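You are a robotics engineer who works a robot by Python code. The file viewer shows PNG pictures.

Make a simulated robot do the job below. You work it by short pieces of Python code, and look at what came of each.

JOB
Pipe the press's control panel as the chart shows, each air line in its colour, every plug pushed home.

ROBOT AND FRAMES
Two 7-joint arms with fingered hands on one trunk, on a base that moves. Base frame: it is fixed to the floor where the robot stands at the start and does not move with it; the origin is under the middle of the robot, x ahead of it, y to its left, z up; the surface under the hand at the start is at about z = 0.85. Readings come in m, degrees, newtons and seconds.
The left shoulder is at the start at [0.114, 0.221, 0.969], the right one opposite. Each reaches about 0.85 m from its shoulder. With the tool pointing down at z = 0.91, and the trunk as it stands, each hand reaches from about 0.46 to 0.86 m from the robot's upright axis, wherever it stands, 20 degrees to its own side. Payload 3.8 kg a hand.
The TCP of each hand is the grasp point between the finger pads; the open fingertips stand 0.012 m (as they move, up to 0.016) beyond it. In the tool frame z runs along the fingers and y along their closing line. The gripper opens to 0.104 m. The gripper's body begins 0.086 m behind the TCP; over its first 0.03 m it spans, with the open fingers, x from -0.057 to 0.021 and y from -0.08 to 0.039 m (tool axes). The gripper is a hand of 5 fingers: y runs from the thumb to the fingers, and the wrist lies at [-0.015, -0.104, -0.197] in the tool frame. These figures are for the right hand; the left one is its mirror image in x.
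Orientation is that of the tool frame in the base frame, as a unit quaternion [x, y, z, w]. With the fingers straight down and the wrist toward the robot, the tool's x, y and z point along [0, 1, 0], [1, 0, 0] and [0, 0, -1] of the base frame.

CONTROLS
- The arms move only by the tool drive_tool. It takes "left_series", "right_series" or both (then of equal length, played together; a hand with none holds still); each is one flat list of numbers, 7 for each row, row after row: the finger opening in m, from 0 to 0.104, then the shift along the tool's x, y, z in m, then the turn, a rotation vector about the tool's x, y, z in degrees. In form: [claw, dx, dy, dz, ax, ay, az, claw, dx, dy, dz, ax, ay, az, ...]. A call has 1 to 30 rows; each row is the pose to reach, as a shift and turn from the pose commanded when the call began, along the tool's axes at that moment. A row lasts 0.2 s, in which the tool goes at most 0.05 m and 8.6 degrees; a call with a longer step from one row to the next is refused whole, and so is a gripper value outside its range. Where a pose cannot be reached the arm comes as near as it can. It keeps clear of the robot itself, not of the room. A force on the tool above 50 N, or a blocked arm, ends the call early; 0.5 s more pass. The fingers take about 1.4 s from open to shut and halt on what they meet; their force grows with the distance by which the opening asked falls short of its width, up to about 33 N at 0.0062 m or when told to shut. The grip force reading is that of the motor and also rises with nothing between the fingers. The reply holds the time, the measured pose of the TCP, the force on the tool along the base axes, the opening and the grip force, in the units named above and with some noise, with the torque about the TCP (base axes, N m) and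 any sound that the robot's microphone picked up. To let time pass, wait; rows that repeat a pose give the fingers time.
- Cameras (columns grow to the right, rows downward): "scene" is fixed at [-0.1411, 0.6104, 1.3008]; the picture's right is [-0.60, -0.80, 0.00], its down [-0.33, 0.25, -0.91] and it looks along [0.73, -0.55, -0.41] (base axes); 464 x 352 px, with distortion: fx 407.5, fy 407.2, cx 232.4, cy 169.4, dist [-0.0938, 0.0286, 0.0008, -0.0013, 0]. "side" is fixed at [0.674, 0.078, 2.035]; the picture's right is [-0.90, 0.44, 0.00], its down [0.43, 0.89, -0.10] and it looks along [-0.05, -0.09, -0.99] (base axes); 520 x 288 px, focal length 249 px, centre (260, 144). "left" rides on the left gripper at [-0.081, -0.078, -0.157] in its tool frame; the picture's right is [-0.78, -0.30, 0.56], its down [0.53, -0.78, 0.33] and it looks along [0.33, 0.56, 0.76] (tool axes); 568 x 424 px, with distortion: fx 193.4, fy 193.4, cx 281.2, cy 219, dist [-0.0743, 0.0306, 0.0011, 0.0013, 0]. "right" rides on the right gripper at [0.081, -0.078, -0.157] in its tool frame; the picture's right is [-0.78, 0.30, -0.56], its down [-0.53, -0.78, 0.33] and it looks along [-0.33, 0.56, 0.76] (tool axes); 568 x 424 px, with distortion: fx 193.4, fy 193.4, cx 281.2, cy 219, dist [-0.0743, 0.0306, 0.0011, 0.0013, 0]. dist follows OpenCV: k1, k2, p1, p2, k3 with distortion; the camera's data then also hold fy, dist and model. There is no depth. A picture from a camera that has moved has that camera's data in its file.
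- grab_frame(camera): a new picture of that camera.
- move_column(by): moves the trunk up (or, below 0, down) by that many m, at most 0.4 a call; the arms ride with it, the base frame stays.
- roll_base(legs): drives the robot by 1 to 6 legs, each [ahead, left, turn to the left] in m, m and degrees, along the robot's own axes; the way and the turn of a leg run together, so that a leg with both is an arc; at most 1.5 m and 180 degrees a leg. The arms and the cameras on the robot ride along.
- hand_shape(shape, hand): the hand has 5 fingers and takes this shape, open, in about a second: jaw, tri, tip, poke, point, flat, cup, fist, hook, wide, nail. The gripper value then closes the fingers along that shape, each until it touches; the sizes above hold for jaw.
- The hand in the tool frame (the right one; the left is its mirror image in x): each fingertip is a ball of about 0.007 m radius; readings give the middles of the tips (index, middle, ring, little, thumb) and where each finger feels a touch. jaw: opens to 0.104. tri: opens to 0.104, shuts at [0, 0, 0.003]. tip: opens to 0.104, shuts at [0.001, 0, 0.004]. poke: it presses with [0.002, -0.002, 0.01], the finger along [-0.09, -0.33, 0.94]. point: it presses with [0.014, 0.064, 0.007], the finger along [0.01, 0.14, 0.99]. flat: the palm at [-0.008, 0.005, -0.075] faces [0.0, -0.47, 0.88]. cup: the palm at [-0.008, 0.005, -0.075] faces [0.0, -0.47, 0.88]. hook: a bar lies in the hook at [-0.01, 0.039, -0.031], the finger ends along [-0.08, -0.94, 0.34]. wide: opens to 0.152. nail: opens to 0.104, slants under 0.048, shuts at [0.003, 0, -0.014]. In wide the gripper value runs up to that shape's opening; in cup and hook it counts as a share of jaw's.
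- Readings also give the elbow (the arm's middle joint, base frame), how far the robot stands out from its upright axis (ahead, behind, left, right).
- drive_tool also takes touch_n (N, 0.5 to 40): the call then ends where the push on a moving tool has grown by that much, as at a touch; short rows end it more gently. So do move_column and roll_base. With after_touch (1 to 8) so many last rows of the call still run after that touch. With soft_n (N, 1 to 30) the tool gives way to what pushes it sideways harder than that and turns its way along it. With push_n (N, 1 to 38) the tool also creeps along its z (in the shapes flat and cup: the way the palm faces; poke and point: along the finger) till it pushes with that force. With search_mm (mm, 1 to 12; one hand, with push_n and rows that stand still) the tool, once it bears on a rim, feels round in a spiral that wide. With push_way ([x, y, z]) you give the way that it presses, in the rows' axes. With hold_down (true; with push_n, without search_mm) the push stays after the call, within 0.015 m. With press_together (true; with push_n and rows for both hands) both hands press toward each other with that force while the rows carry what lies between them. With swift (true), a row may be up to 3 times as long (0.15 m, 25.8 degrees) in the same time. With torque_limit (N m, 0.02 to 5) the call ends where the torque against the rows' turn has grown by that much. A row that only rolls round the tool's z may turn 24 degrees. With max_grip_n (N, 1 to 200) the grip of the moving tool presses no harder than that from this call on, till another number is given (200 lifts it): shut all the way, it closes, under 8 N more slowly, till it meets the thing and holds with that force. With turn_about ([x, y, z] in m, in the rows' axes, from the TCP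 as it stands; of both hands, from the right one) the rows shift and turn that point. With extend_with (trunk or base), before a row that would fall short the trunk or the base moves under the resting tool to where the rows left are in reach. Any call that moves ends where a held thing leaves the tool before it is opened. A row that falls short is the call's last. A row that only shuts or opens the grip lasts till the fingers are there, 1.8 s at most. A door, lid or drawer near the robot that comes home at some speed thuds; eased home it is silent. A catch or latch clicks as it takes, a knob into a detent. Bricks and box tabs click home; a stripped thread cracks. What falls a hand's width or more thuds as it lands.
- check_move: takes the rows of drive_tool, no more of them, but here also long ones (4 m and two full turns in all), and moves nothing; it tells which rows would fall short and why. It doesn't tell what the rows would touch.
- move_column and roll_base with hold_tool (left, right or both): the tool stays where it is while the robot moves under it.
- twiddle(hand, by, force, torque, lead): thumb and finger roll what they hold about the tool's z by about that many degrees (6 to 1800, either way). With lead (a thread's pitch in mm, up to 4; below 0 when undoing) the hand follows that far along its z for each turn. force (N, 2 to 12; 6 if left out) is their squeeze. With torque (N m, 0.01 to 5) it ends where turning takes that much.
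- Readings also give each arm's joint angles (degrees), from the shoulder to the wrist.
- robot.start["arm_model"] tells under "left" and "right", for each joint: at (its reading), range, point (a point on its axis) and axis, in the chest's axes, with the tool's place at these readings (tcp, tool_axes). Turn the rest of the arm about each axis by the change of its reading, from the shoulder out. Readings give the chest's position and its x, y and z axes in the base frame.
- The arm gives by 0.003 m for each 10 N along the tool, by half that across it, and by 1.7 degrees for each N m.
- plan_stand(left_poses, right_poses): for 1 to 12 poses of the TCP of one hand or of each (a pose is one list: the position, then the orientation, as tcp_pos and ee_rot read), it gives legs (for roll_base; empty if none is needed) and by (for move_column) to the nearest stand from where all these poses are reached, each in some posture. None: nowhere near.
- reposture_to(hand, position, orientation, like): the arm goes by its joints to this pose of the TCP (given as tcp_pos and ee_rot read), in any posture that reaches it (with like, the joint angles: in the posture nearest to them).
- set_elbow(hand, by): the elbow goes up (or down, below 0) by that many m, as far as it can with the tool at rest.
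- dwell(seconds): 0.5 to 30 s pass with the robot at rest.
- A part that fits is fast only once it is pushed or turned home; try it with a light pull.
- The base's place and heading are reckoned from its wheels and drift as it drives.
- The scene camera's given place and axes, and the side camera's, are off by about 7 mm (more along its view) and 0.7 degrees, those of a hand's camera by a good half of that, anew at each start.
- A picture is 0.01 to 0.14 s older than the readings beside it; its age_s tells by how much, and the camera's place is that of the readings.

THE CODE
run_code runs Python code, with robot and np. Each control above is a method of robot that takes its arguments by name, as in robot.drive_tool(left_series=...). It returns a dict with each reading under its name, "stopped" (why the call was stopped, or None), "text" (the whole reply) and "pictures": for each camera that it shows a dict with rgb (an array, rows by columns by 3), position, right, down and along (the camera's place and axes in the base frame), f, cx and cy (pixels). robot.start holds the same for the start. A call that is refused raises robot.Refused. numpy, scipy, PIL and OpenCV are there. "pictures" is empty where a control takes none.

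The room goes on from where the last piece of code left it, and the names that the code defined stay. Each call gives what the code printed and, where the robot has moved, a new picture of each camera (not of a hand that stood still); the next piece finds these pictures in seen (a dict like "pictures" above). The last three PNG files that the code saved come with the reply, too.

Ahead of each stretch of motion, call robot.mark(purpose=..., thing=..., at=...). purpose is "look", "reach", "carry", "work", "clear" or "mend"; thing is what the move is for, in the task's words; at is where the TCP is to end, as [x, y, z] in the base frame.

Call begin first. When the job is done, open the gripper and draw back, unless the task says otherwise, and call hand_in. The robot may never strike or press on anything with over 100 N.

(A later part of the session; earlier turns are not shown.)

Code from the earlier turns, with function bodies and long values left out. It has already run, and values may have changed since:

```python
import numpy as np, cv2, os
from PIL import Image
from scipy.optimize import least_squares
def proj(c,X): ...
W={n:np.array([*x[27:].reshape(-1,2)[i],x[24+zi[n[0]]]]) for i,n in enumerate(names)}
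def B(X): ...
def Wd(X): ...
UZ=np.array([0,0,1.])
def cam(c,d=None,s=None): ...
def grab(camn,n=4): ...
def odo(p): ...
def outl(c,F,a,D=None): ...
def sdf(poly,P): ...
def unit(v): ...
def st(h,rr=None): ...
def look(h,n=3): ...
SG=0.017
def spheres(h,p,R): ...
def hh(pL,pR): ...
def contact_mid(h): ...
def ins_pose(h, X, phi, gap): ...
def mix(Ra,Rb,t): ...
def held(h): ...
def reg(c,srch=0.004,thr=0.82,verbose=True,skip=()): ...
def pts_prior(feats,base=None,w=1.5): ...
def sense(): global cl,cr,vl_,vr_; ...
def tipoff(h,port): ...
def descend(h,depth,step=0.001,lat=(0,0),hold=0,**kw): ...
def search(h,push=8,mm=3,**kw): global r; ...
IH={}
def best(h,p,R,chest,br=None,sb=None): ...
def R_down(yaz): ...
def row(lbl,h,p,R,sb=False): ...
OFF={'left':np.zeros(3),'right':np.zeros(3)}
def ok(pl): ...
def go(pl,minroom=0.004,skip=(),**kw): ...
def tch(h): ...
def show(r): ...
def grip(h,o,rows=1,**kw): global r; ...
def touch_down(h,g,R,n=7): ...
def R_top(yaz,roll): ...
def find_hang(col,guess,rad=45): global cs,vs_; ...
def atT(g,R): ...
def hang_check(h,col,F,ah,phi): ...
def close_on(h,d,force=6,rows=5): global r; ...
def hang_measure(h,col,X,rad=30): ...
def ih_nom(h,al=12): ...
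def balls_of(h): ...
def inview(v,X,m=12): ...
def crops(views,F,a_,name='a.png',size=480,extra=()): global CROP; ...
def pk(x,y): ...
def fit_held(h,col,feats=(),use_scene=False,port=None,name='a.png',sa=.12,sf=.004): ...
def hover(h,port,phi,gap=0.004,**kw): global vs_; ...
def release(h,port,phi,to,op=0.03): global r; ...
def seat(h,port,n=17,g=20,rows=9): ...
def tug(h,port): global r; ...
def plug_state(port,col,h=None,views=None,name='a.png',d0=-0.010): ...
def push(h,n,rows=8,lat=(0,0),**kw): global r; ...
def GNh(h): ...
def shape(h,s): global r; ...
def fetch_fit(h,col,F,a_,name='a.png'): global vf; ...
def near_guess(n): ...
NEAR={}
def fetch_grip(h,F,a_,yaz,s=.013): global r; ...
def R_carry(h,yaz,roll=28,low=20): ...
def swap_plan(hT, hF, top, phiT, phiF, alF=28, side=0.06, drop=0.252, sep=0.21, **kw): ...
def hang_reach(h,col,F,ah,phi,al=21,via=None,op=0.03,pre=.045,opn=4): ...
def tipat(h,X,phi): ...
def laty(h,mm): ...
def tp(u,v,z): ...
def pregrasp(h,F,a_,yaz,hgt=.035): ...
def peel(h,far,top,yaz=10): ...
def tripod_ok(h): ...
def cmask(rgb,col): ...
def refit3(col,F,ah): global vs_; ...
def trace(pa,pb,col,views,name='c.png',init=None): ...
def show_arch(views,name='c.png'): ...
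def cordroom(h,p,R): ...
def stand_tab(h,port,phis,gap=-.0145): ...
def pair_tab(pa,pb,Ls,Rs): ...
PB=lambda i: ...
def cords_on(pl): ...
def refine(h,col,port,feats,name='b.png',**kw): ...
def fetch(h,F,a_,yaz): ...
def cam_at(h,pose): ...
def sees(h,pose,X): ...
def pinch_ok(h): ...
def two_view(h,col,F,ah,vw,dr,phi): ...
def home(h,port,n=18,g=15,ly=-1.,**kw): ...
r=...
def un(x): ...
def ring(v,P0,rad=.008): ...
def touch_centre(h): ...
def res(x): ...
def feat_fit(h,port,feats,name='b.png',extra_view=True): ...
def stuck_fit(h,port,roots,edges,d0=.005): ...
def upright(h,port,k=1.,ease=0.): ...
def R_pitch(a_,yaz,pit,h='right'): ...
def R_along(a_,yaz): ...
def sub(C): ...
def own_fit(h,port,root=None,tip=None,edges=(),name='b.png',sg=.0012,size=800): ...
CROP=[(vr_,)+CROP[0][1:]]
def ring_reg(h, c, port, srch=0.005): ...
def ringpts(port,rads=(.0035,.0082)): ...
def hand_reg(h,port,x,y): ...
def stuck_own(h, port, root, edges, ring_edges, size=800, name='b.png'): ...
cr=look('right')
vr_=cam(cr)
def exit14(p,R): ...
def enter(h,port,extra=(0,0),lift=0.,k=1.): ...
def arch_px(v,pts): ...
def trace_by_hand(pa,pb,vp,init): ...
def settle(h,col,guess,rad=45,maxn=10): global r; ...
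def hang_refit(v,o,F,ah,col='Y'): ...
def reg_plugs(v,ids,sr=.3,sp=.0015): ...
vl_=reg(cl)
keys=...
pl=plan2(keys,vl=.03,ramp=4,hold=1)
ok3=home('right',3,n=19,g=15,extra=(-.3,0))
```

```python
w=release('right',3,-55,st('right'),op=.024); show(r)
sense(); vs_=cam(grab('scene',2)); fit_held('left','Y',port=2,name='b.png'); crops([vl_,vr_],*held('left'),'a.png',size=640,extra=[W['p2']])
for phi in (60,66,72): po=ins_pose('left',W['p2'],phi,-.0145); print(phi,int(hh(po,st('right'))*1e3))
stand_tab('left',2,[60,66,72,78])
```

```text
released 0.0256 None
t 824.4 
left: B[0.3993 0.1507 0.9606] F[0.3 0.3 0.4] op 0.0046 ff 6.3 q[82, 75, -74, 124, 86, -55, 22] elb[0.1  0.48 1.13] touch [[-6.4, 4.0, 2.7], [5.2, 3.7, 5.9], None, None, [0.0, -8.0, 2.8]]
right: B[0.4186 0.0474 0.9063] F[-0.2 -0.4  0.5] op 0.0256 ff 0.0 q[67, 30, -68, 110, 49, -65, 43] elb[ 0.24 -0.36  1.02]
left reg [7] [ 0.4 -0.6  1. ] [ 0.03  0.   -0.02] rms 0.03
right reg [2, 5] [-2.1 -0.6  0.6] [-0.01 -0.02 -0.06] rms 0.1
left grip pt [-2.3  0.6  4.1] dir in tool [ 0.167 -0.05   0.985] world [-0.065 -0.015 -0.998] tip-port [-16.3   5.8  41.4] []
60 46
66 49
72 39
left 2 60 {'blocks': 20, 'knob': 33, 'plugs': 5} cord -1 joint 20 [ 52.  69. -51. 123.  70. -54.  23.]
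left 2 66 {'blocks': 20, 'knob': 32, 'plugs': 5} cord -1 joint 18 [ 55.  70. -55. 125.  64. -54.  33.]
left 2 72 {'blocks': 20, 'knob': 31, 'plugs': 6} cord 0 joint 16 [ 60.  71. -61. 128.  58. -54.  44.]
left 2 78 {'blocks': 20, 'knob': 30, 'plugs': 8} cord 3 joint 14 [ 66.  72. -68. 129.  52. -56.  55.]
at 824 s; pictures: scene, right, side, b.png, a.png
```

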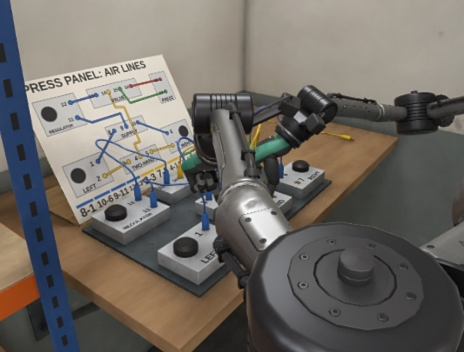

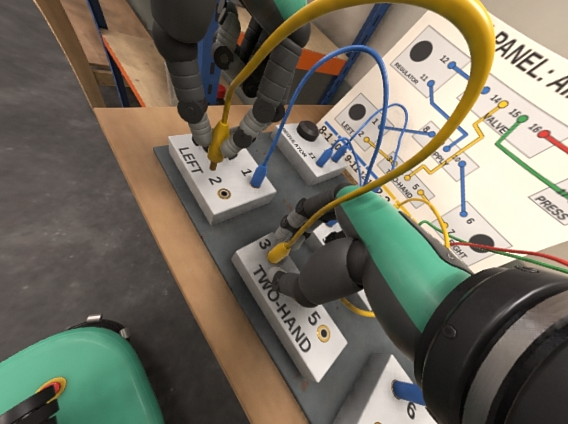

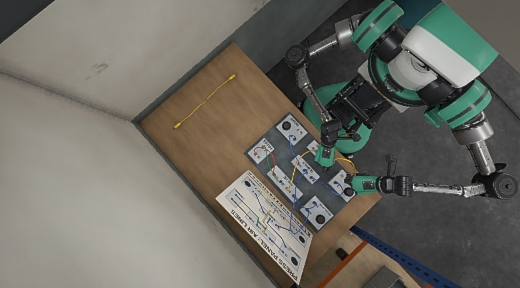

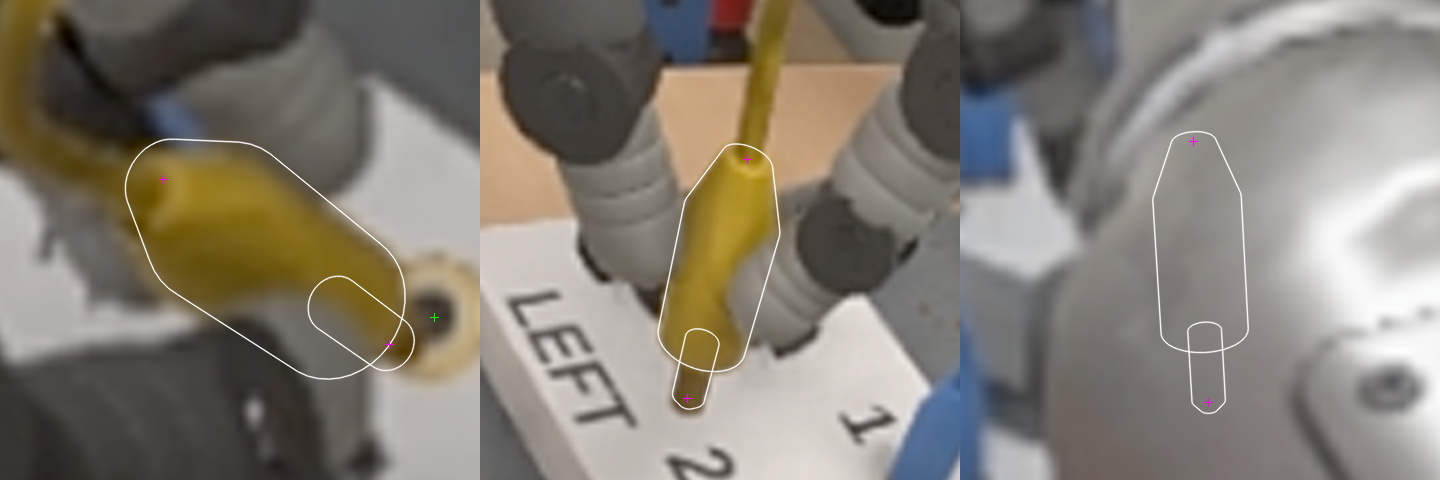

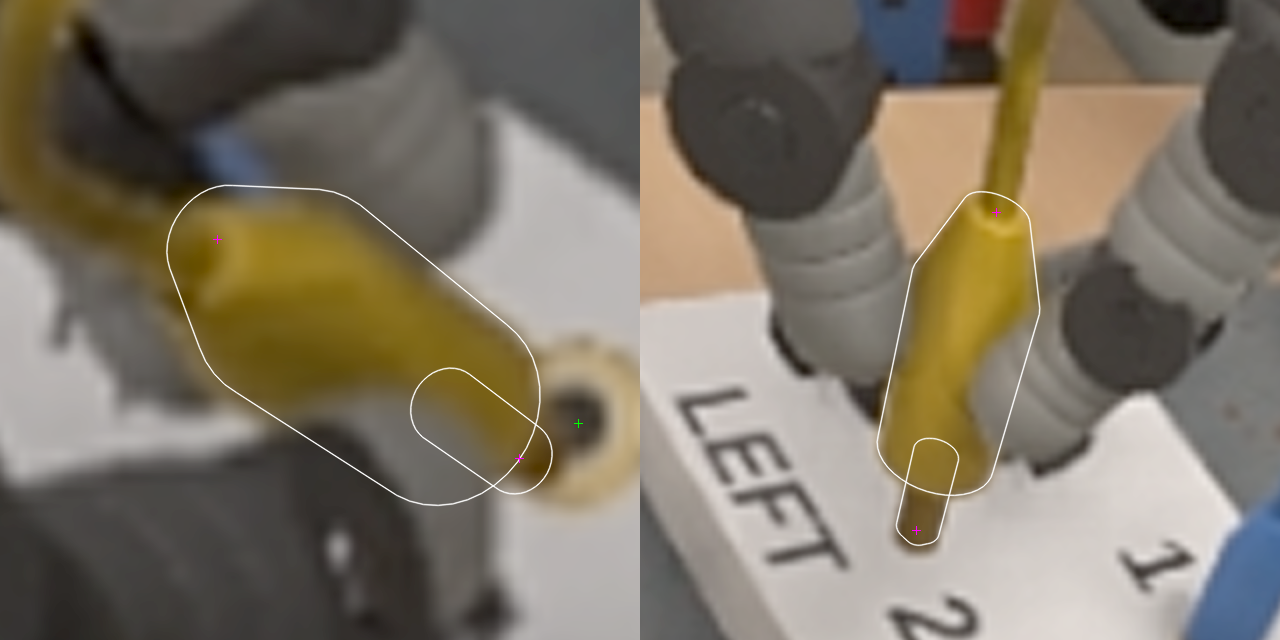

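```python
own_fit('left',2,root=[(190,258),(997,212)],tip=[(530,460),(917,536)],edges=[(330,200),(450,280),(530,370),(215,385),(880,440),(992,470),(1036,300)],size=640)
hover('left',2,70,gap=.004)
crops([vl_,vr_],*held('left'),'a.png',size=640,extra=[W['p2']])
```

```text
left grip pt [-1.3  0.7  4.7] dir [ 0.124 -0.051  0.991] world [-0.088 -0.052 -0.995] tip-port [-16.5   5.3  40.7] sd [0.161 0.171 0.312 0.009 0.007] [ 1.7 -0.8  0.  -0.5 -0.4 -0.4 -0.1  0.4  0.8  1.  -1.  -1.3 -0.8 -0.7 -1.  -0.9  0.9 -0.   0.1  0.2 -0.2  0.2  0.1]
left room {'plugs': 18}
hands 37
t 826.1 
left: B[0.4094 0.1434 0.9259] F[ 0.2  0.8 -0.8] op 0.0046 ff 6.4 q[79, 73, -77, 128, 61, -54, 45] elb[0.11 0.47 1.12] touch [[-5.9, 4.8, 3.8], [4.8, 3.0, 5.0], None, None, [0.1, -7.6, 3.6]]
right: B[0.4199 0.048  0.9062] F[ 0.2 -0.9  0.2] op 0.0256 ff 0.0 q[67, 30, -68, 110, 49, -65, 43] elb[ 0.24 -0.36  1.02]
left reg [7] [ 0.7 -0.1  0.4] [ 0.01 -0.01 -0.01] rms 0.02
right reg [5] [-1.4 -1.  -0.3] [-0.02 -0.01  0.01] rms 0.02
tip-port [-1.9 -0.4  3.2]
at 826 s; pictures: scene, left, side, b.png, a.png
```

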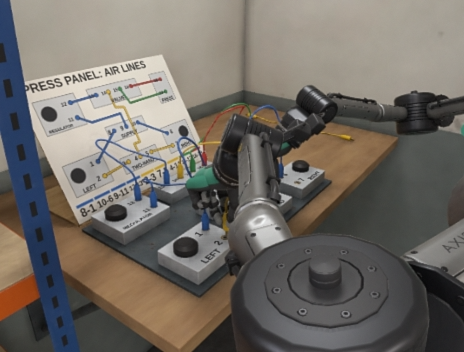

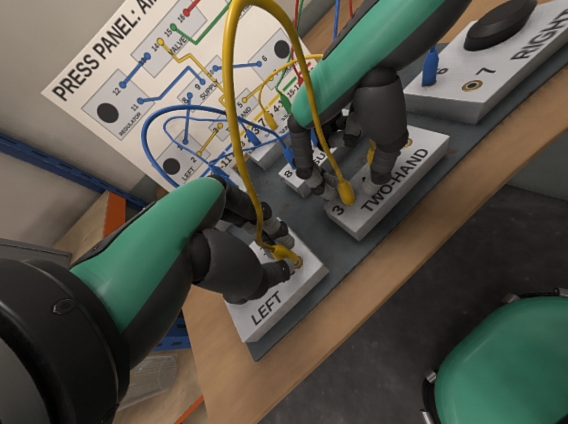

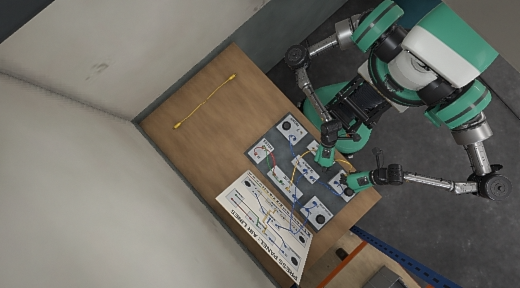

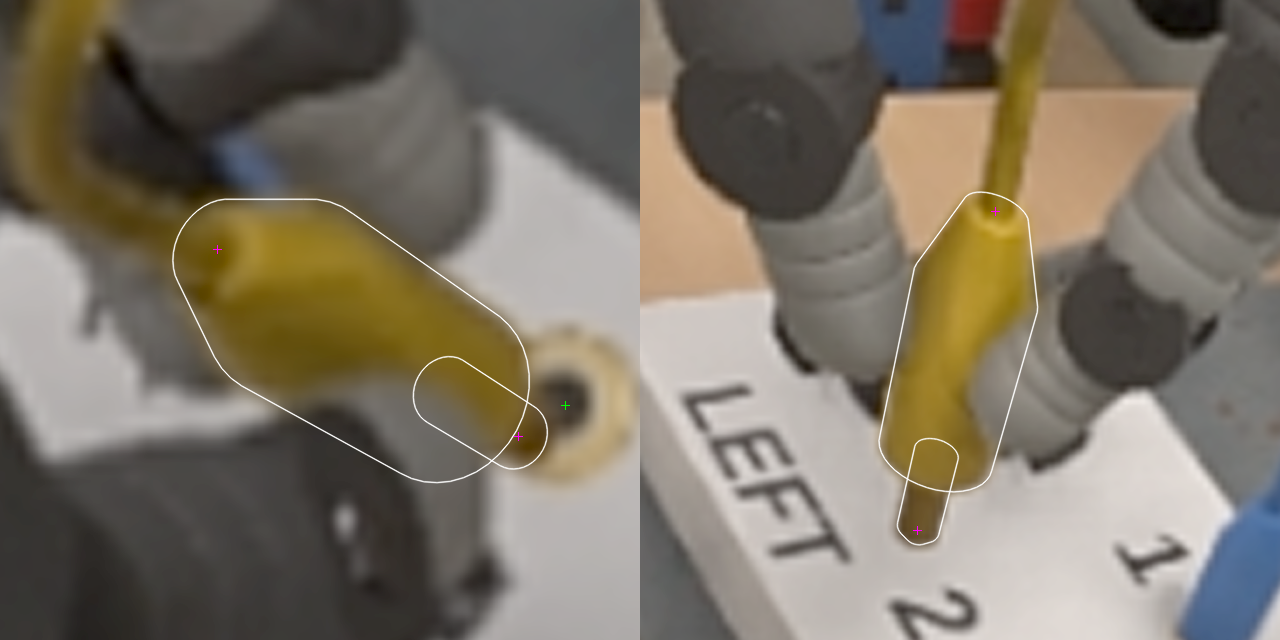

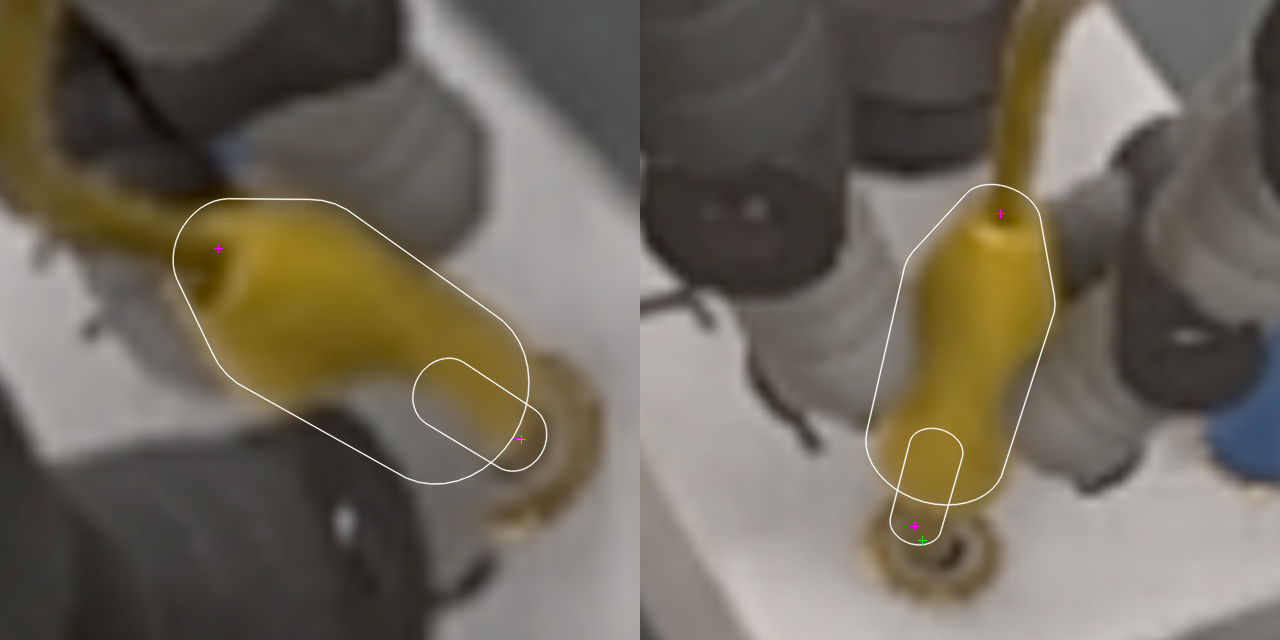

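```python
vl_=hand_reg('left',2,508,441); vr_=hand_reg('right',2,933,548); CROP=[(vl_,)+CROP[0][1:],(vr_,)+CROP[1][1:]]
own_fit('left',2,root=[(195,262),(1003,218)],tip=[(515,442),(922,530)],edges=[(330,200),(450,280),(215,375),(878,440),(1008,478),(1056,300)],size=640)
crops([vl_,vr_],*held('left'),'b.png',size=640,extra=ringpts(2,(.0083,)))
```

```text
shift [-0.8 -0.9  0. ] tip-port [-2.7 -1.4  3.2]
Traceback (most recent call last):
  File "code245", line 1, in <module>
    vl_=hand_reg('left',2,508,441); vr_=hand_reg('right',2,933,548); CROP=[(vl_,)+CROP[0][1:],(vr_,)+CROP[1][1:]]
                                        ~~~~~~~~^^^^^^^^^^^^^^^^^^^
  File "code214", line 4, in hand_reg
    o=dict(v); o['position']=v['position']+sh; OFF[h]=OFF[h]+sh; print('shift',(B(sh)*1e3).round(1),'tip-port',tipoff(h,port).round(1)); return o
                                                                                                               ~~~~~~^^^^^^^^
  File "code45", line 3, in tipoff
    F,a_=held(h); return B(F+a_*PD['Lp']-W['p%d'%port])*1e3
         ~~~~^^^
  File "code41", line 6, in held
    p,R=st(h); return p+R@IH[h][0],R@IH[h][1]
                          ~~^^^
KeyError: 'right'
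at 826 s; pictures: none, as the robot has not moved
```

```python
def hand_reg(h,port,x,y):
    v,uv=pk(x,y); X=W['p%d'%port]
    s=least_squares(lambda d:proj(v,X+np.r_[d*1e-3,0])[0]-uv,[0,0.]); sh=-np.r_[s.x*1e-3,0]
    o=dict(v); o['position']=v['position']+sh; OFF[h]=OFF[h]+sh; print('shift',(B(sh)*1e3).round(1),tipoff(h,port).round(1) if h in IH else ''); return o
o_=OFF['right'].copy(); vr_=hand_reg('right',2,933,548); OFF['right']=o_; CROP=[(vl_,)+CROP[0][1:],(vr_,)+CROP[1][1:]]
own_fit('left',2,root=[(195,262),(1003,218)],tip=[(515,442),(922,530)],edges=[(330,200),(450,280),(215,375),(878,440),(1008,478),(1056,300)],size=640)
crops([vl_,vr_],*held('left'),'b.png',size=640,extra=ringpts(2,(.0083,)))
```

```text
shift [-0.6  1.2  0. ] 
left grip pt [-1.5  0.   2.9] dir [ 0.113 -0.037  0.993] world [ 0.007 -0.013 -1.   ] tip-port [-3.2 -1.6  5. ] sd [0.263 0.281 0.539 0.009 0.008] [ 2.  -1.4  0.1 -0.8 -0.3 -1.3  0.2  1.3  1.6  1.2 -0.4 -1.6 -0.5 -0.9 -0.4  0.2 -0.  -0.2  0.   0.5  0.1 -0.1]
at 826 s; pictures: b.png
```

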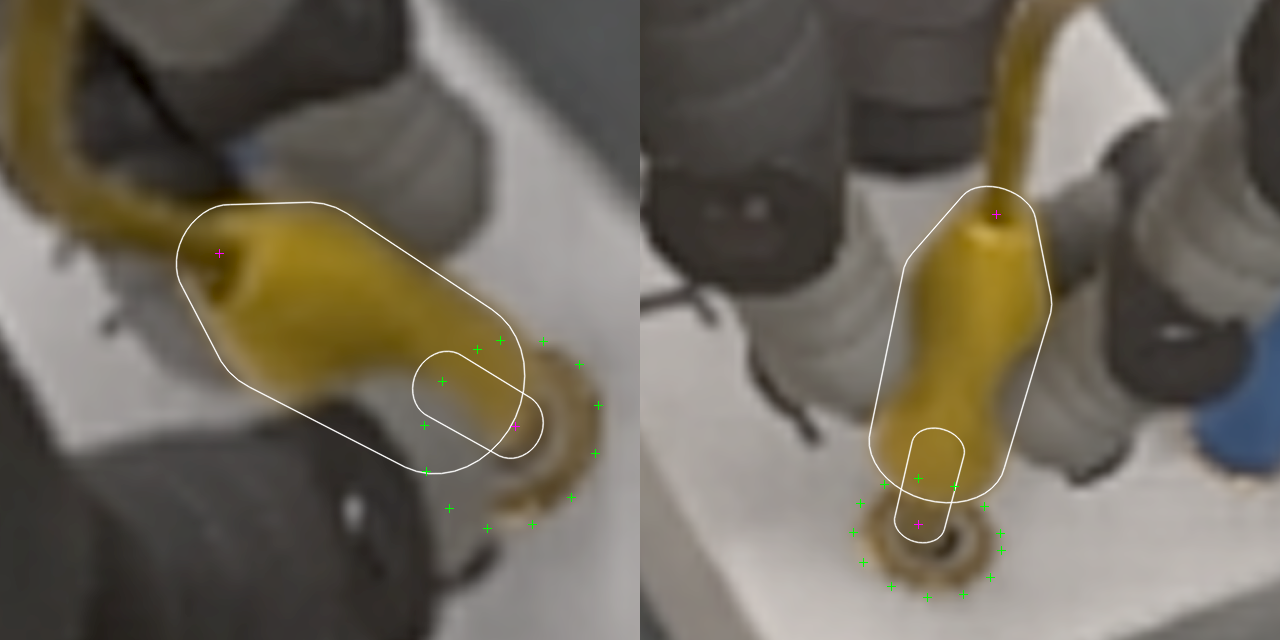

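```python
ok2=home('left',2,n=19,g=15,extra=(-.5,-.2)); print(ok2)
sense(); crops([vl_,vr_],W['p2']+UZ*.001,-UZ,'a.png',size=640)
```

```text
entered [ 2.2  0.3 -6.6] [-0.9 -1.5 -1.4] stopped 0.0007 [[-5.8, 3.9, 5.3], [4.7, 3.6, 5.4], None, None, [0.3, -7.0, 4.1]]
t 831.1 
left: B[0.4135 0.1439 0.909 ] F[-1.   1.7 17.9] op 0.0013 ff 14.7 q[77, 72, -78, 127, 58, -53, 45] elb[0.11 0.47 1.12] touch [[-5.8, 3.8, 3.3], [5.5, 1.4, 8.6], None, None, [0.5, -6.8, 3.2]]
right: B[0.418  0.0481 0.906 ] F[-0.2 -0.8  0.8] op 0.0256 ff 0.1 q[66, 30, -68, 110, 49, -65, 43] elb[ 0.24 -0.36  1.02]
depth [  1.3  -0.5 -11.2]
False
left reg [7] [-0.3 -0.8  1.1] [ 0.02  0.02 -0.01] rms 0.01
right reg [5] [-1.3 -0.4 -0.4] [-0.02 -0.01  0.01] rms 0.02
at 831 s; pictures: scene, left, side, a.png
```

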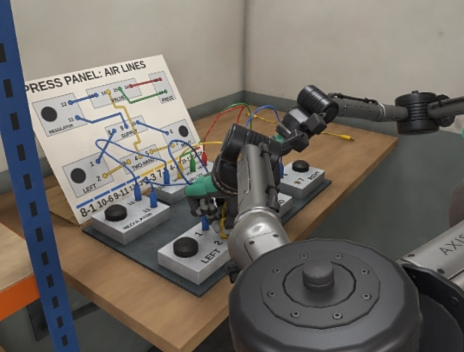

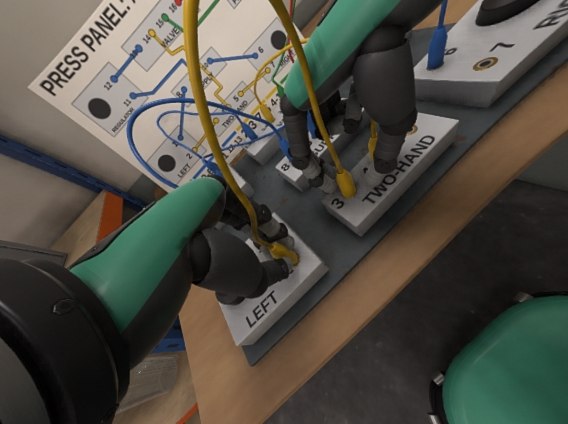

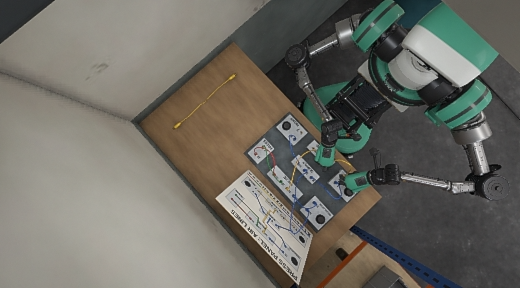

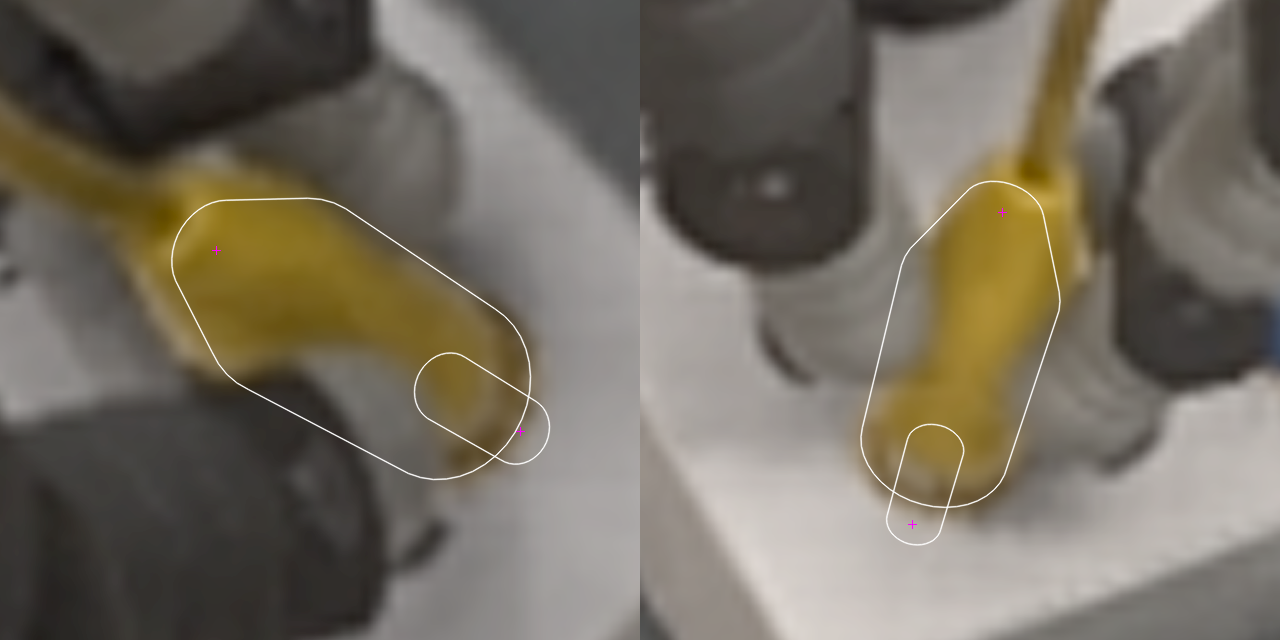

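```python
print(r['text'][-700:])
vl_=hand_reg('left',2,444,392); vr_=hand_reg('right',2,941,447); CROP=[(vl_,)+CROP[0][1:],(vr_,)+CROP[1][1:]]
def stuck2(h,port,roots,edges,d0=.004):
    P0=W['p%d'%port]; vs=[c[0] for c in CROP]; fs=[pk(x,y) for x,y in roots]; es=[pk(x,y) for x,y in edges]; p,R=st(h)
    def un(x):
        a_=unit(-UZ+Wd([x[0],x[1],0])); return P0+Wd([x[3],x[4],0])*1e-3-a_*x[2]*1e-3,a_
    def res(x):
        F,a_=un(x)
        return np.concatenate([(proj(c,F-a_*.034)[0]-uv)/.5 for c,uv in fs]+[sdf(outl(e[0],F,a_)[0],e[1][None])/.4 for e in es]+[x[3:]/.4])
    s=least_squares(res,[0,0,d0*1e3,0,0.],x_scale=[.05,.05,1,1,1],jac=lambda x:np.array([(res(x+d)-res(x-d))/(2*d.sum()) for d in np.diag([.003,.003,.1,.1,.1])]).T)
    F,a_=un(s.x); IH[h]=(R.T@(F-p),R.T@a_); print('pin dir, face',s.x.round(3),res(s.x).round(1),'in tool',(R.T@(F-a_*SG-p)*1e3).round(1),(R.T@a_).round(2)); crops(vs,F,a_,'b.png',size=640,extra=ringpts(port,(.0083,))); return F,a_
stuck2('left',2,[(160,215),(1042,170)],[(300,178),(400,255),(492,370),(190,365),(878,420),(1012,440),(1087,260),(935,235)])
```

```text
6, 0.0]
right_wrist_torque: [-0.02, -0.02, 0.0]
right_opening: 0.0256
right_finger_force: 0.1
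right_shape: tri
right_fingertips: [[0.0088, 0.0191, 0.0041], [-0.0076, 0.0191, 0.0035], [-0.0251, -0.0078, -0.056], [-0.0374, -0.0082, -0.0609], [0.0003, -0.0194, 0.0033]]
right_joint angles: [66.5, 29.6, -67.8, 109.7, 49.3, -65.0, 43.2]
right_elbow: [0.334, -0.2759, 1.0228]
left joints allow a turn about the tool's z of: [200.0, -130.0]
trunk travel left (down, up): [-0.231, 0.225]
robot x, y, heading: [-0.0382, -0.0353, 17.7]
stands out: [0.531, 0.36, 0.558, 0.409]
chest position: [-0.0332, -0.0313, 1.1591]
chest axes: [[0.945, 0.2994, -0.1316], [-0.302, 0.9533, 0.0003], [0.1256, 0.0395, 0.9913]]
shift [-0.4 -0.5  0. ] [  1.1   0.5 -10.4]
shift [-1.  -0.3  0. ] 
pin dir, face [-0.064  0.005  4.757 -0.174  0.409] [-0.1 -0.1  0.   0.   0.8 -0.1 -0.4  1.1 -0.1 -1.4 -0.6 -1.2 -0.4  1. ] in tool [-1.6  0.7  2.3] [ 0.09 -0.11  0.99]
at 831 s; pictures: b.png
```

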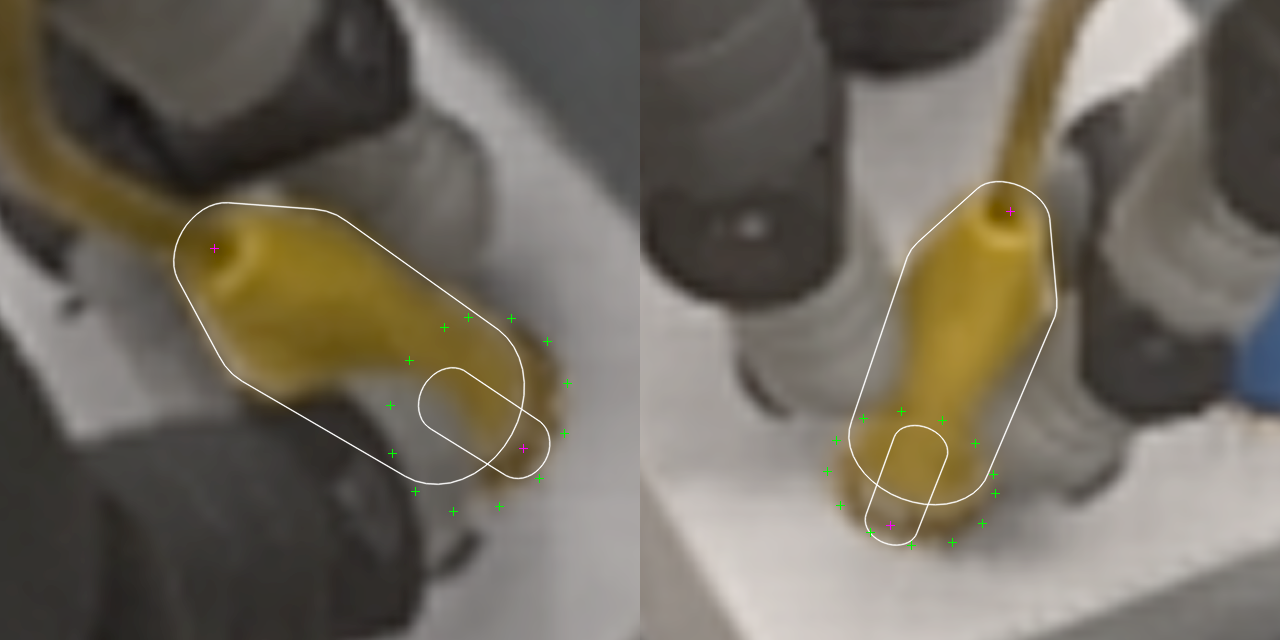

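```python
upright('left',2,k=1.)
if 'snap' not in r['text']: push('left',21,7,max_grip_n=15)
print(tipoff('left',2).round(1),[l for l in r['text'].split('\n') if 'heard' in l])
if 'snap' in r['text']: print(tug('left',2))
sense(); crops([vl_,vr_],W['p2']+UZ*.001,-UZ,'a.png',size=640)
```

```text
turned 3.7 [ 2.  -1.1  9.6] [ -1.1   0.8 -13.6] ['heard: snap']
[ -1.1   0.8 -13.6] ['heard: snap']
tug [-1.3  1.  -5. ] [ -2.3   2.6 -11.9] 0.0001 []
False
left reg [5, 7] [ 0.7 -1.7 -0.5] [-0.01 -0.01 -0.01] rms 0.08
right reg [5] [-1.8 -0.4 -0.5] [-0.02 -0.01  0.01] rms 0.02
at 835 s; pictures: scene, left, side, a.png
```

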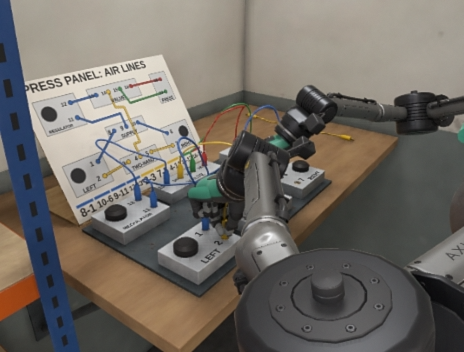

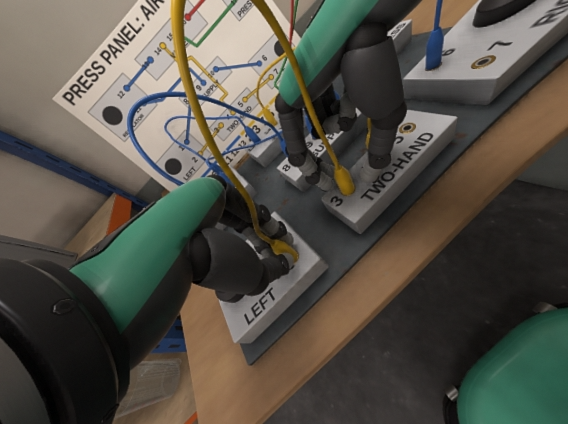

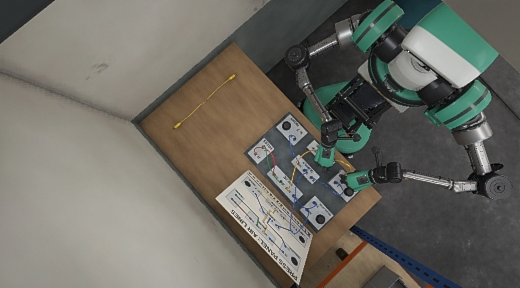

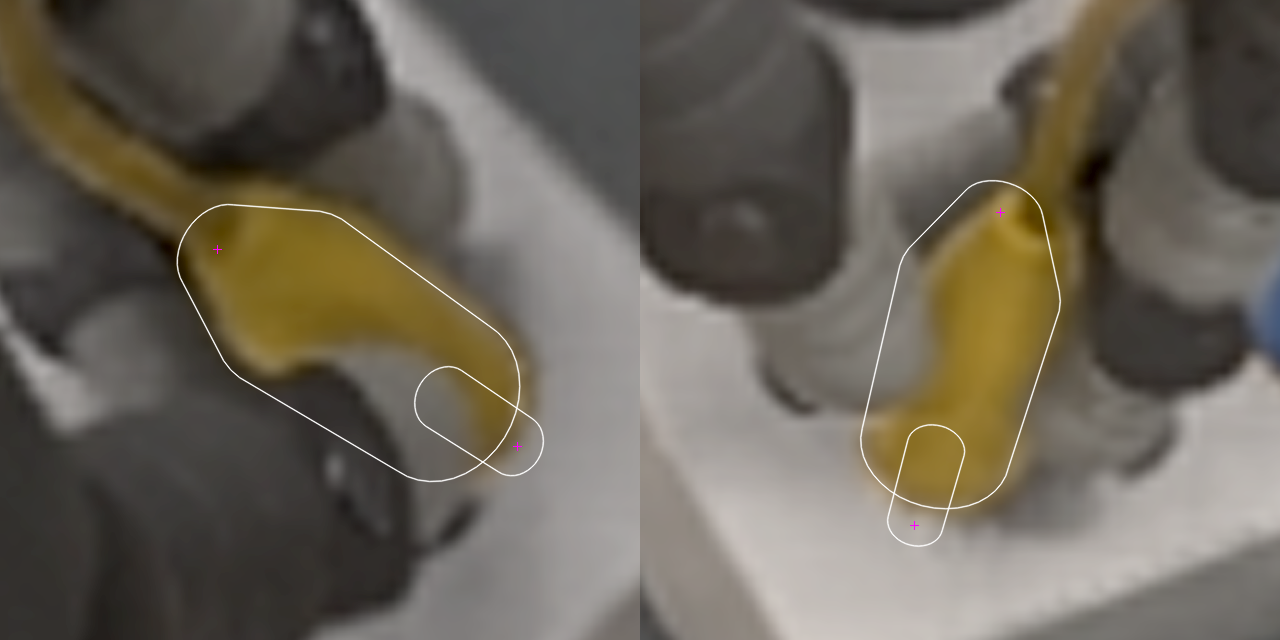

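```python
w=release('left',2,70,st('left'),op=.022); show(r)
sense(); v3=reg_plugs(vr_,[1],sr=.08)
plug_state(2,'Y',d0=-.014,views=[v3,vl_],name='a.png'); plug_state(3,'Y',d0=-.014,views=[vl_,vr_],name='b.png')
```

```text
released 0.026 None
t 837.1 
left: B[0.408  0.1462 0.9077] F[-2.1  0.6  1.5] op 0.026 ff 0.0 q[75, 74, -78, 130, 53, -50, 48] elb[0.1  0.47 1.12] touch [None, [10.7, 44.1, -4.1], None, None, None]
right: B[0.419  0.048  0.9062] F[-1.1  0.1  0.4] op 0.0256 ff 0.0 q[67, 30, -68, 110, 49, -65, 43] elb[ 0.24 -0.36  1.02]
left reg [5, 7] [ 0.1 -0.   0.2] [-0.   -0.   -0.03] rms 0.08
right reg [5] [-0.2  0.1 -0.1] [-0. -0.  0.] rms 0.0
[[49.3, -48.4]]
shift [-26.6   8.6 -74.4] [-0.01 -0.02 -0.01] rms 0.11
port 2 face over ring 11.2 mm lean [35.   0.1]
port 3 face over ring 0.4 mm lean [ 1.3 -0.2]
at 837 s; pictures: scene, left, side, a.png, b.png
```

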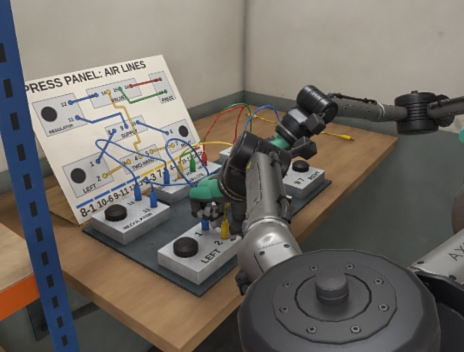

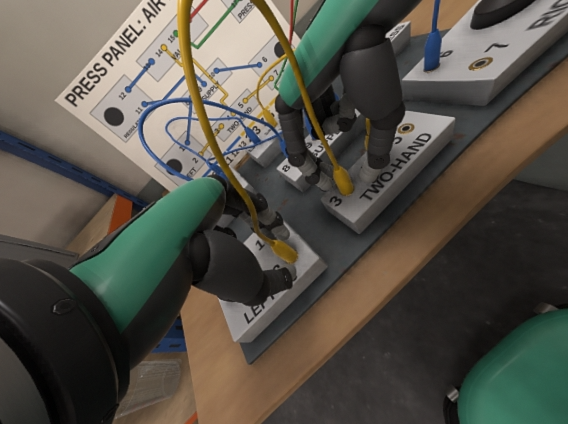

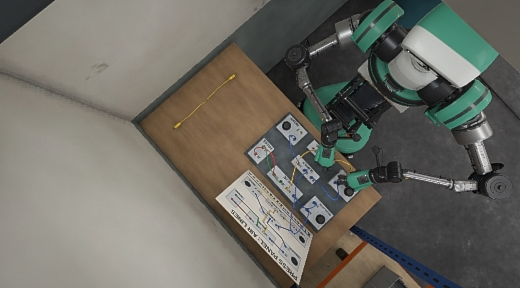

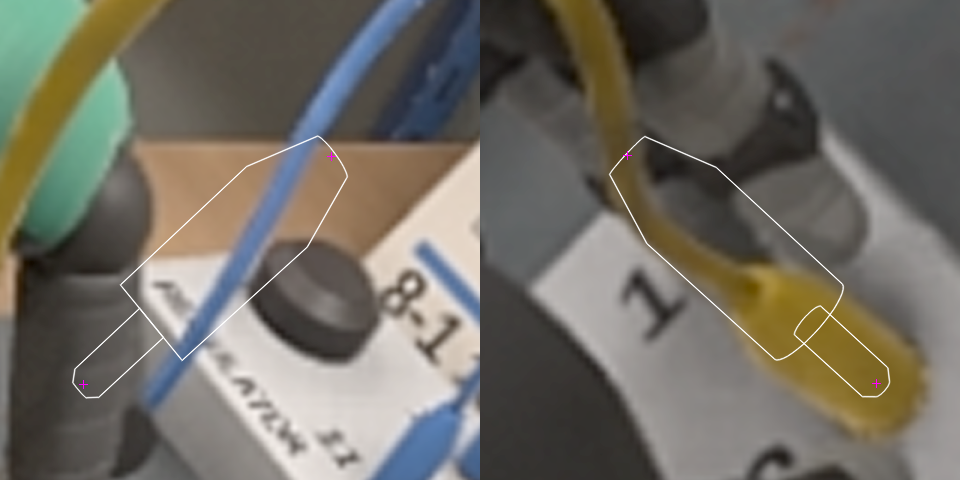

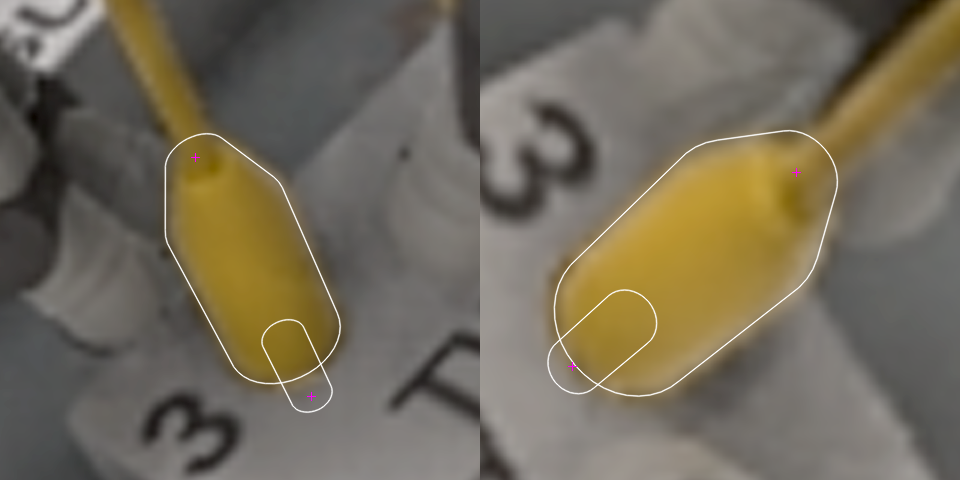

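```python
vs_=cam(grab('scene',8))
plug_state(2,'Y',d0=-.014,views=[vs_],name='a.png'); plug_state(2,'Y',d0=-.014,views=[vr_,vl_],name='b.png')
Image.fromarray(cr['rgb']).resize((1136,848),Image.BICUBIC).save('c.png')
```

```text
port 2 face over ring 0.3 mm lean [-0.9 -0.6]
port 2 face over ring 1.4 mm lean [ 1.3 -3. ]
at 837 s; pictures: a.png, b.png, c.png
```

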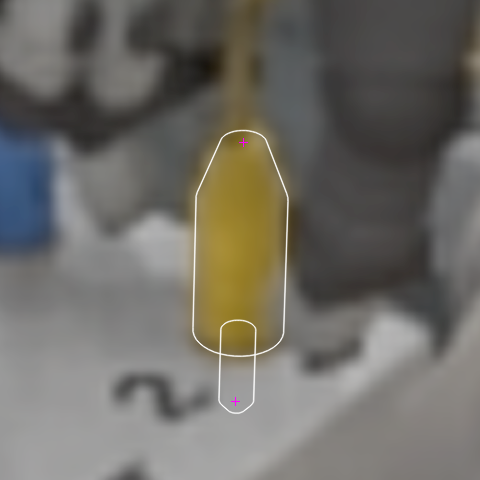

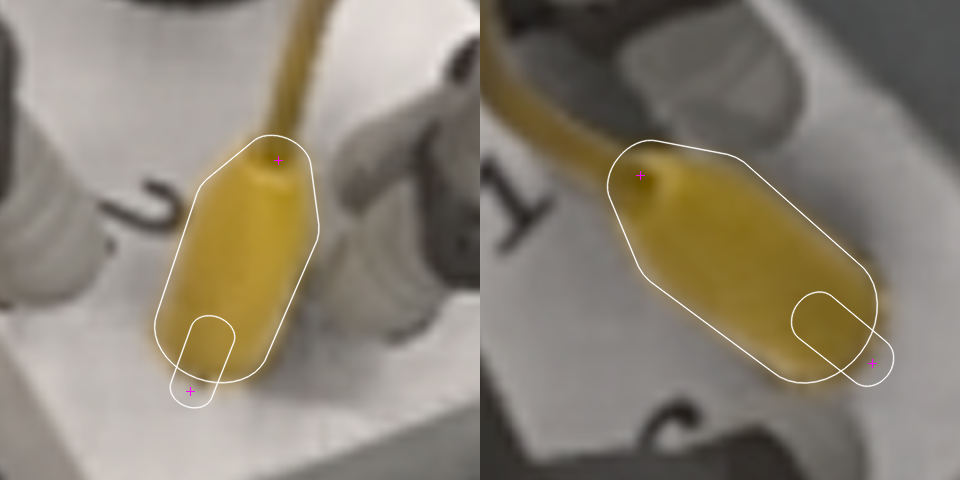

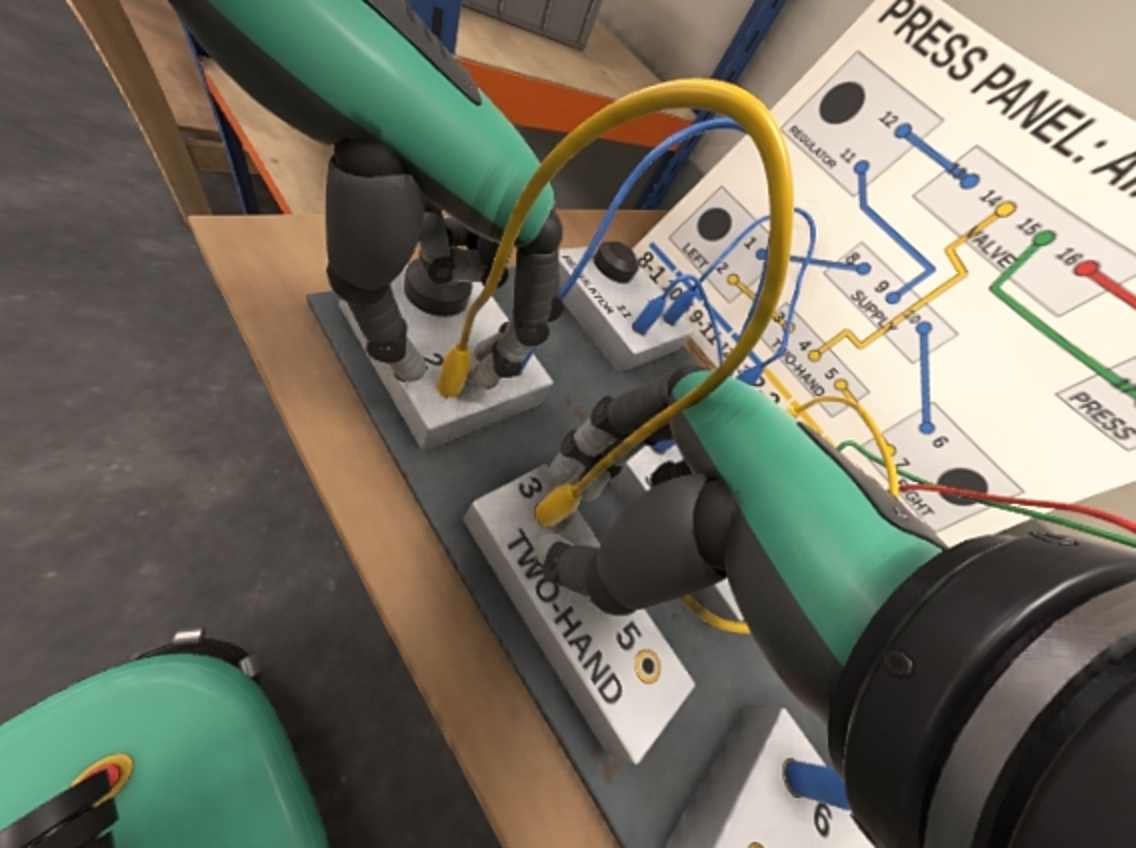

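```python
cl=look('left',8); cr=look('right',8); vl_=reg(cl); vr_=reg(cr)
def base_crop(v,port,size=420,half=13):
    c=proj(v,W['p%d'%port]+UZ*.004)[0]; s=size/(2*half); M=np.array([[s,0,size/2-s*c[0]],[0,s,size/2-s*c[1]]]); im=cv2.warpAffine(v['rgb'],M,(size,size),flags=cv2.INTER_LANCZOS4).astype(float)
    im=(im-im.min())/(im.max()-im.min()); return (255*im).astype(np.uint8)
Image.fromarray(np.vstack([np.hstack([base_crop(v,p_) for v in (vl_,vr_,vs_)]) for p_ in (2,3)])).save('a.png')
```

```text
left reg [5, 7] [0.1 0.  0.2] [ 0.   -0.   -0.03] rms 0.08
right reg [5] [-0.2  0.1 -0.1] [-0. -0.  0.] rms 0.0
at 837 s; pictures: a.png
```

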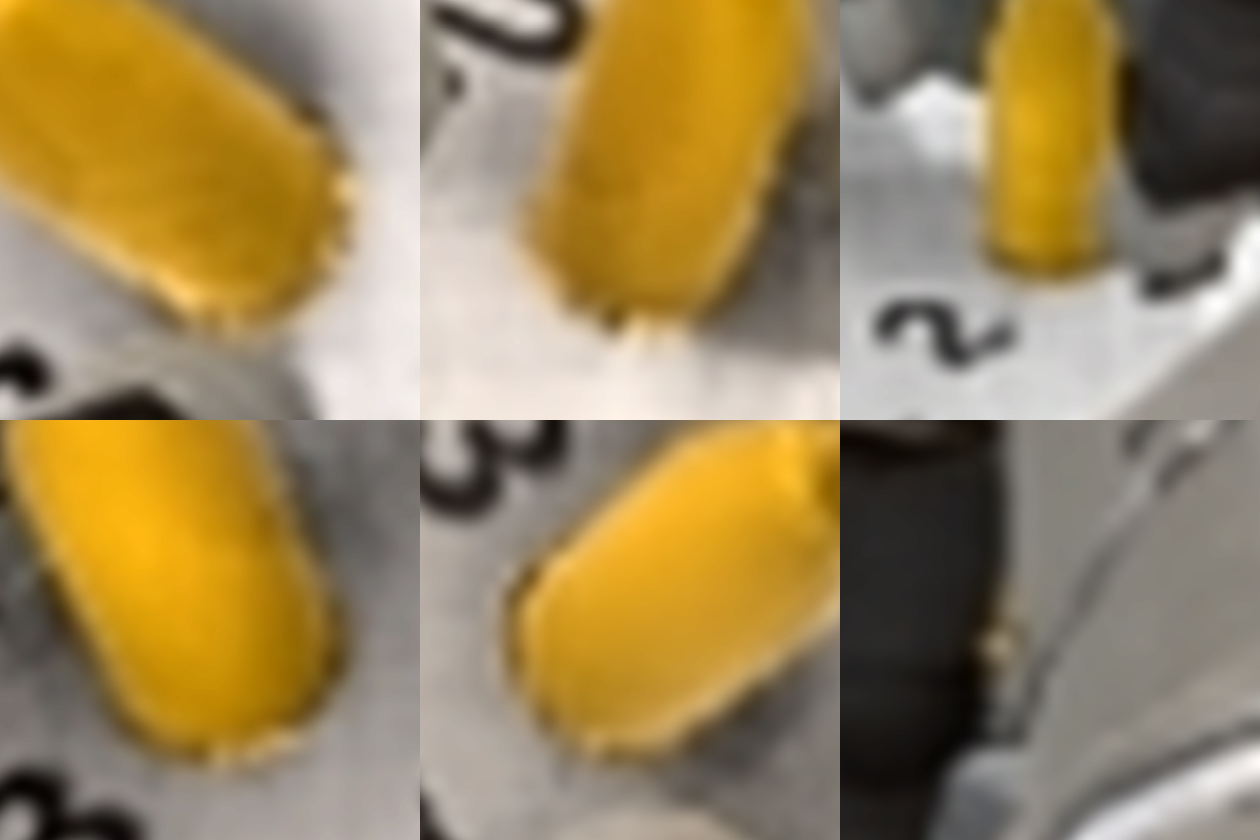

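```python
vside=cam(grab('side',3))
C=trace(2,3,'Y',[vl_,vr_,vside]); show_arch([vl_,vr_,vside])
print(NEAR['Y3n'],B(NEAR['Y3n'][0]),B(NEAR['Y3n'][1]))
```

```text
2 3 cost 110.1 [[0.412, 0.143, 0.92], [0.406, 0.129, 0.971], [0.395, 0.114, 1.019], [0.407, 0.084, 1.057], [0.415, 0.049, 1.026], [0.419, 0.051, 0.973], [0.421, 0.052, 0.92]]
(array([ 0.5892, -0.3954,  0.858 ]), array([-0.9556, -0.2947,  0.0006])) [ 0.4452 -0.5526  0.858 ] [-1.      0.0025  0.0006]
at 837 s; pictures: c.png
```

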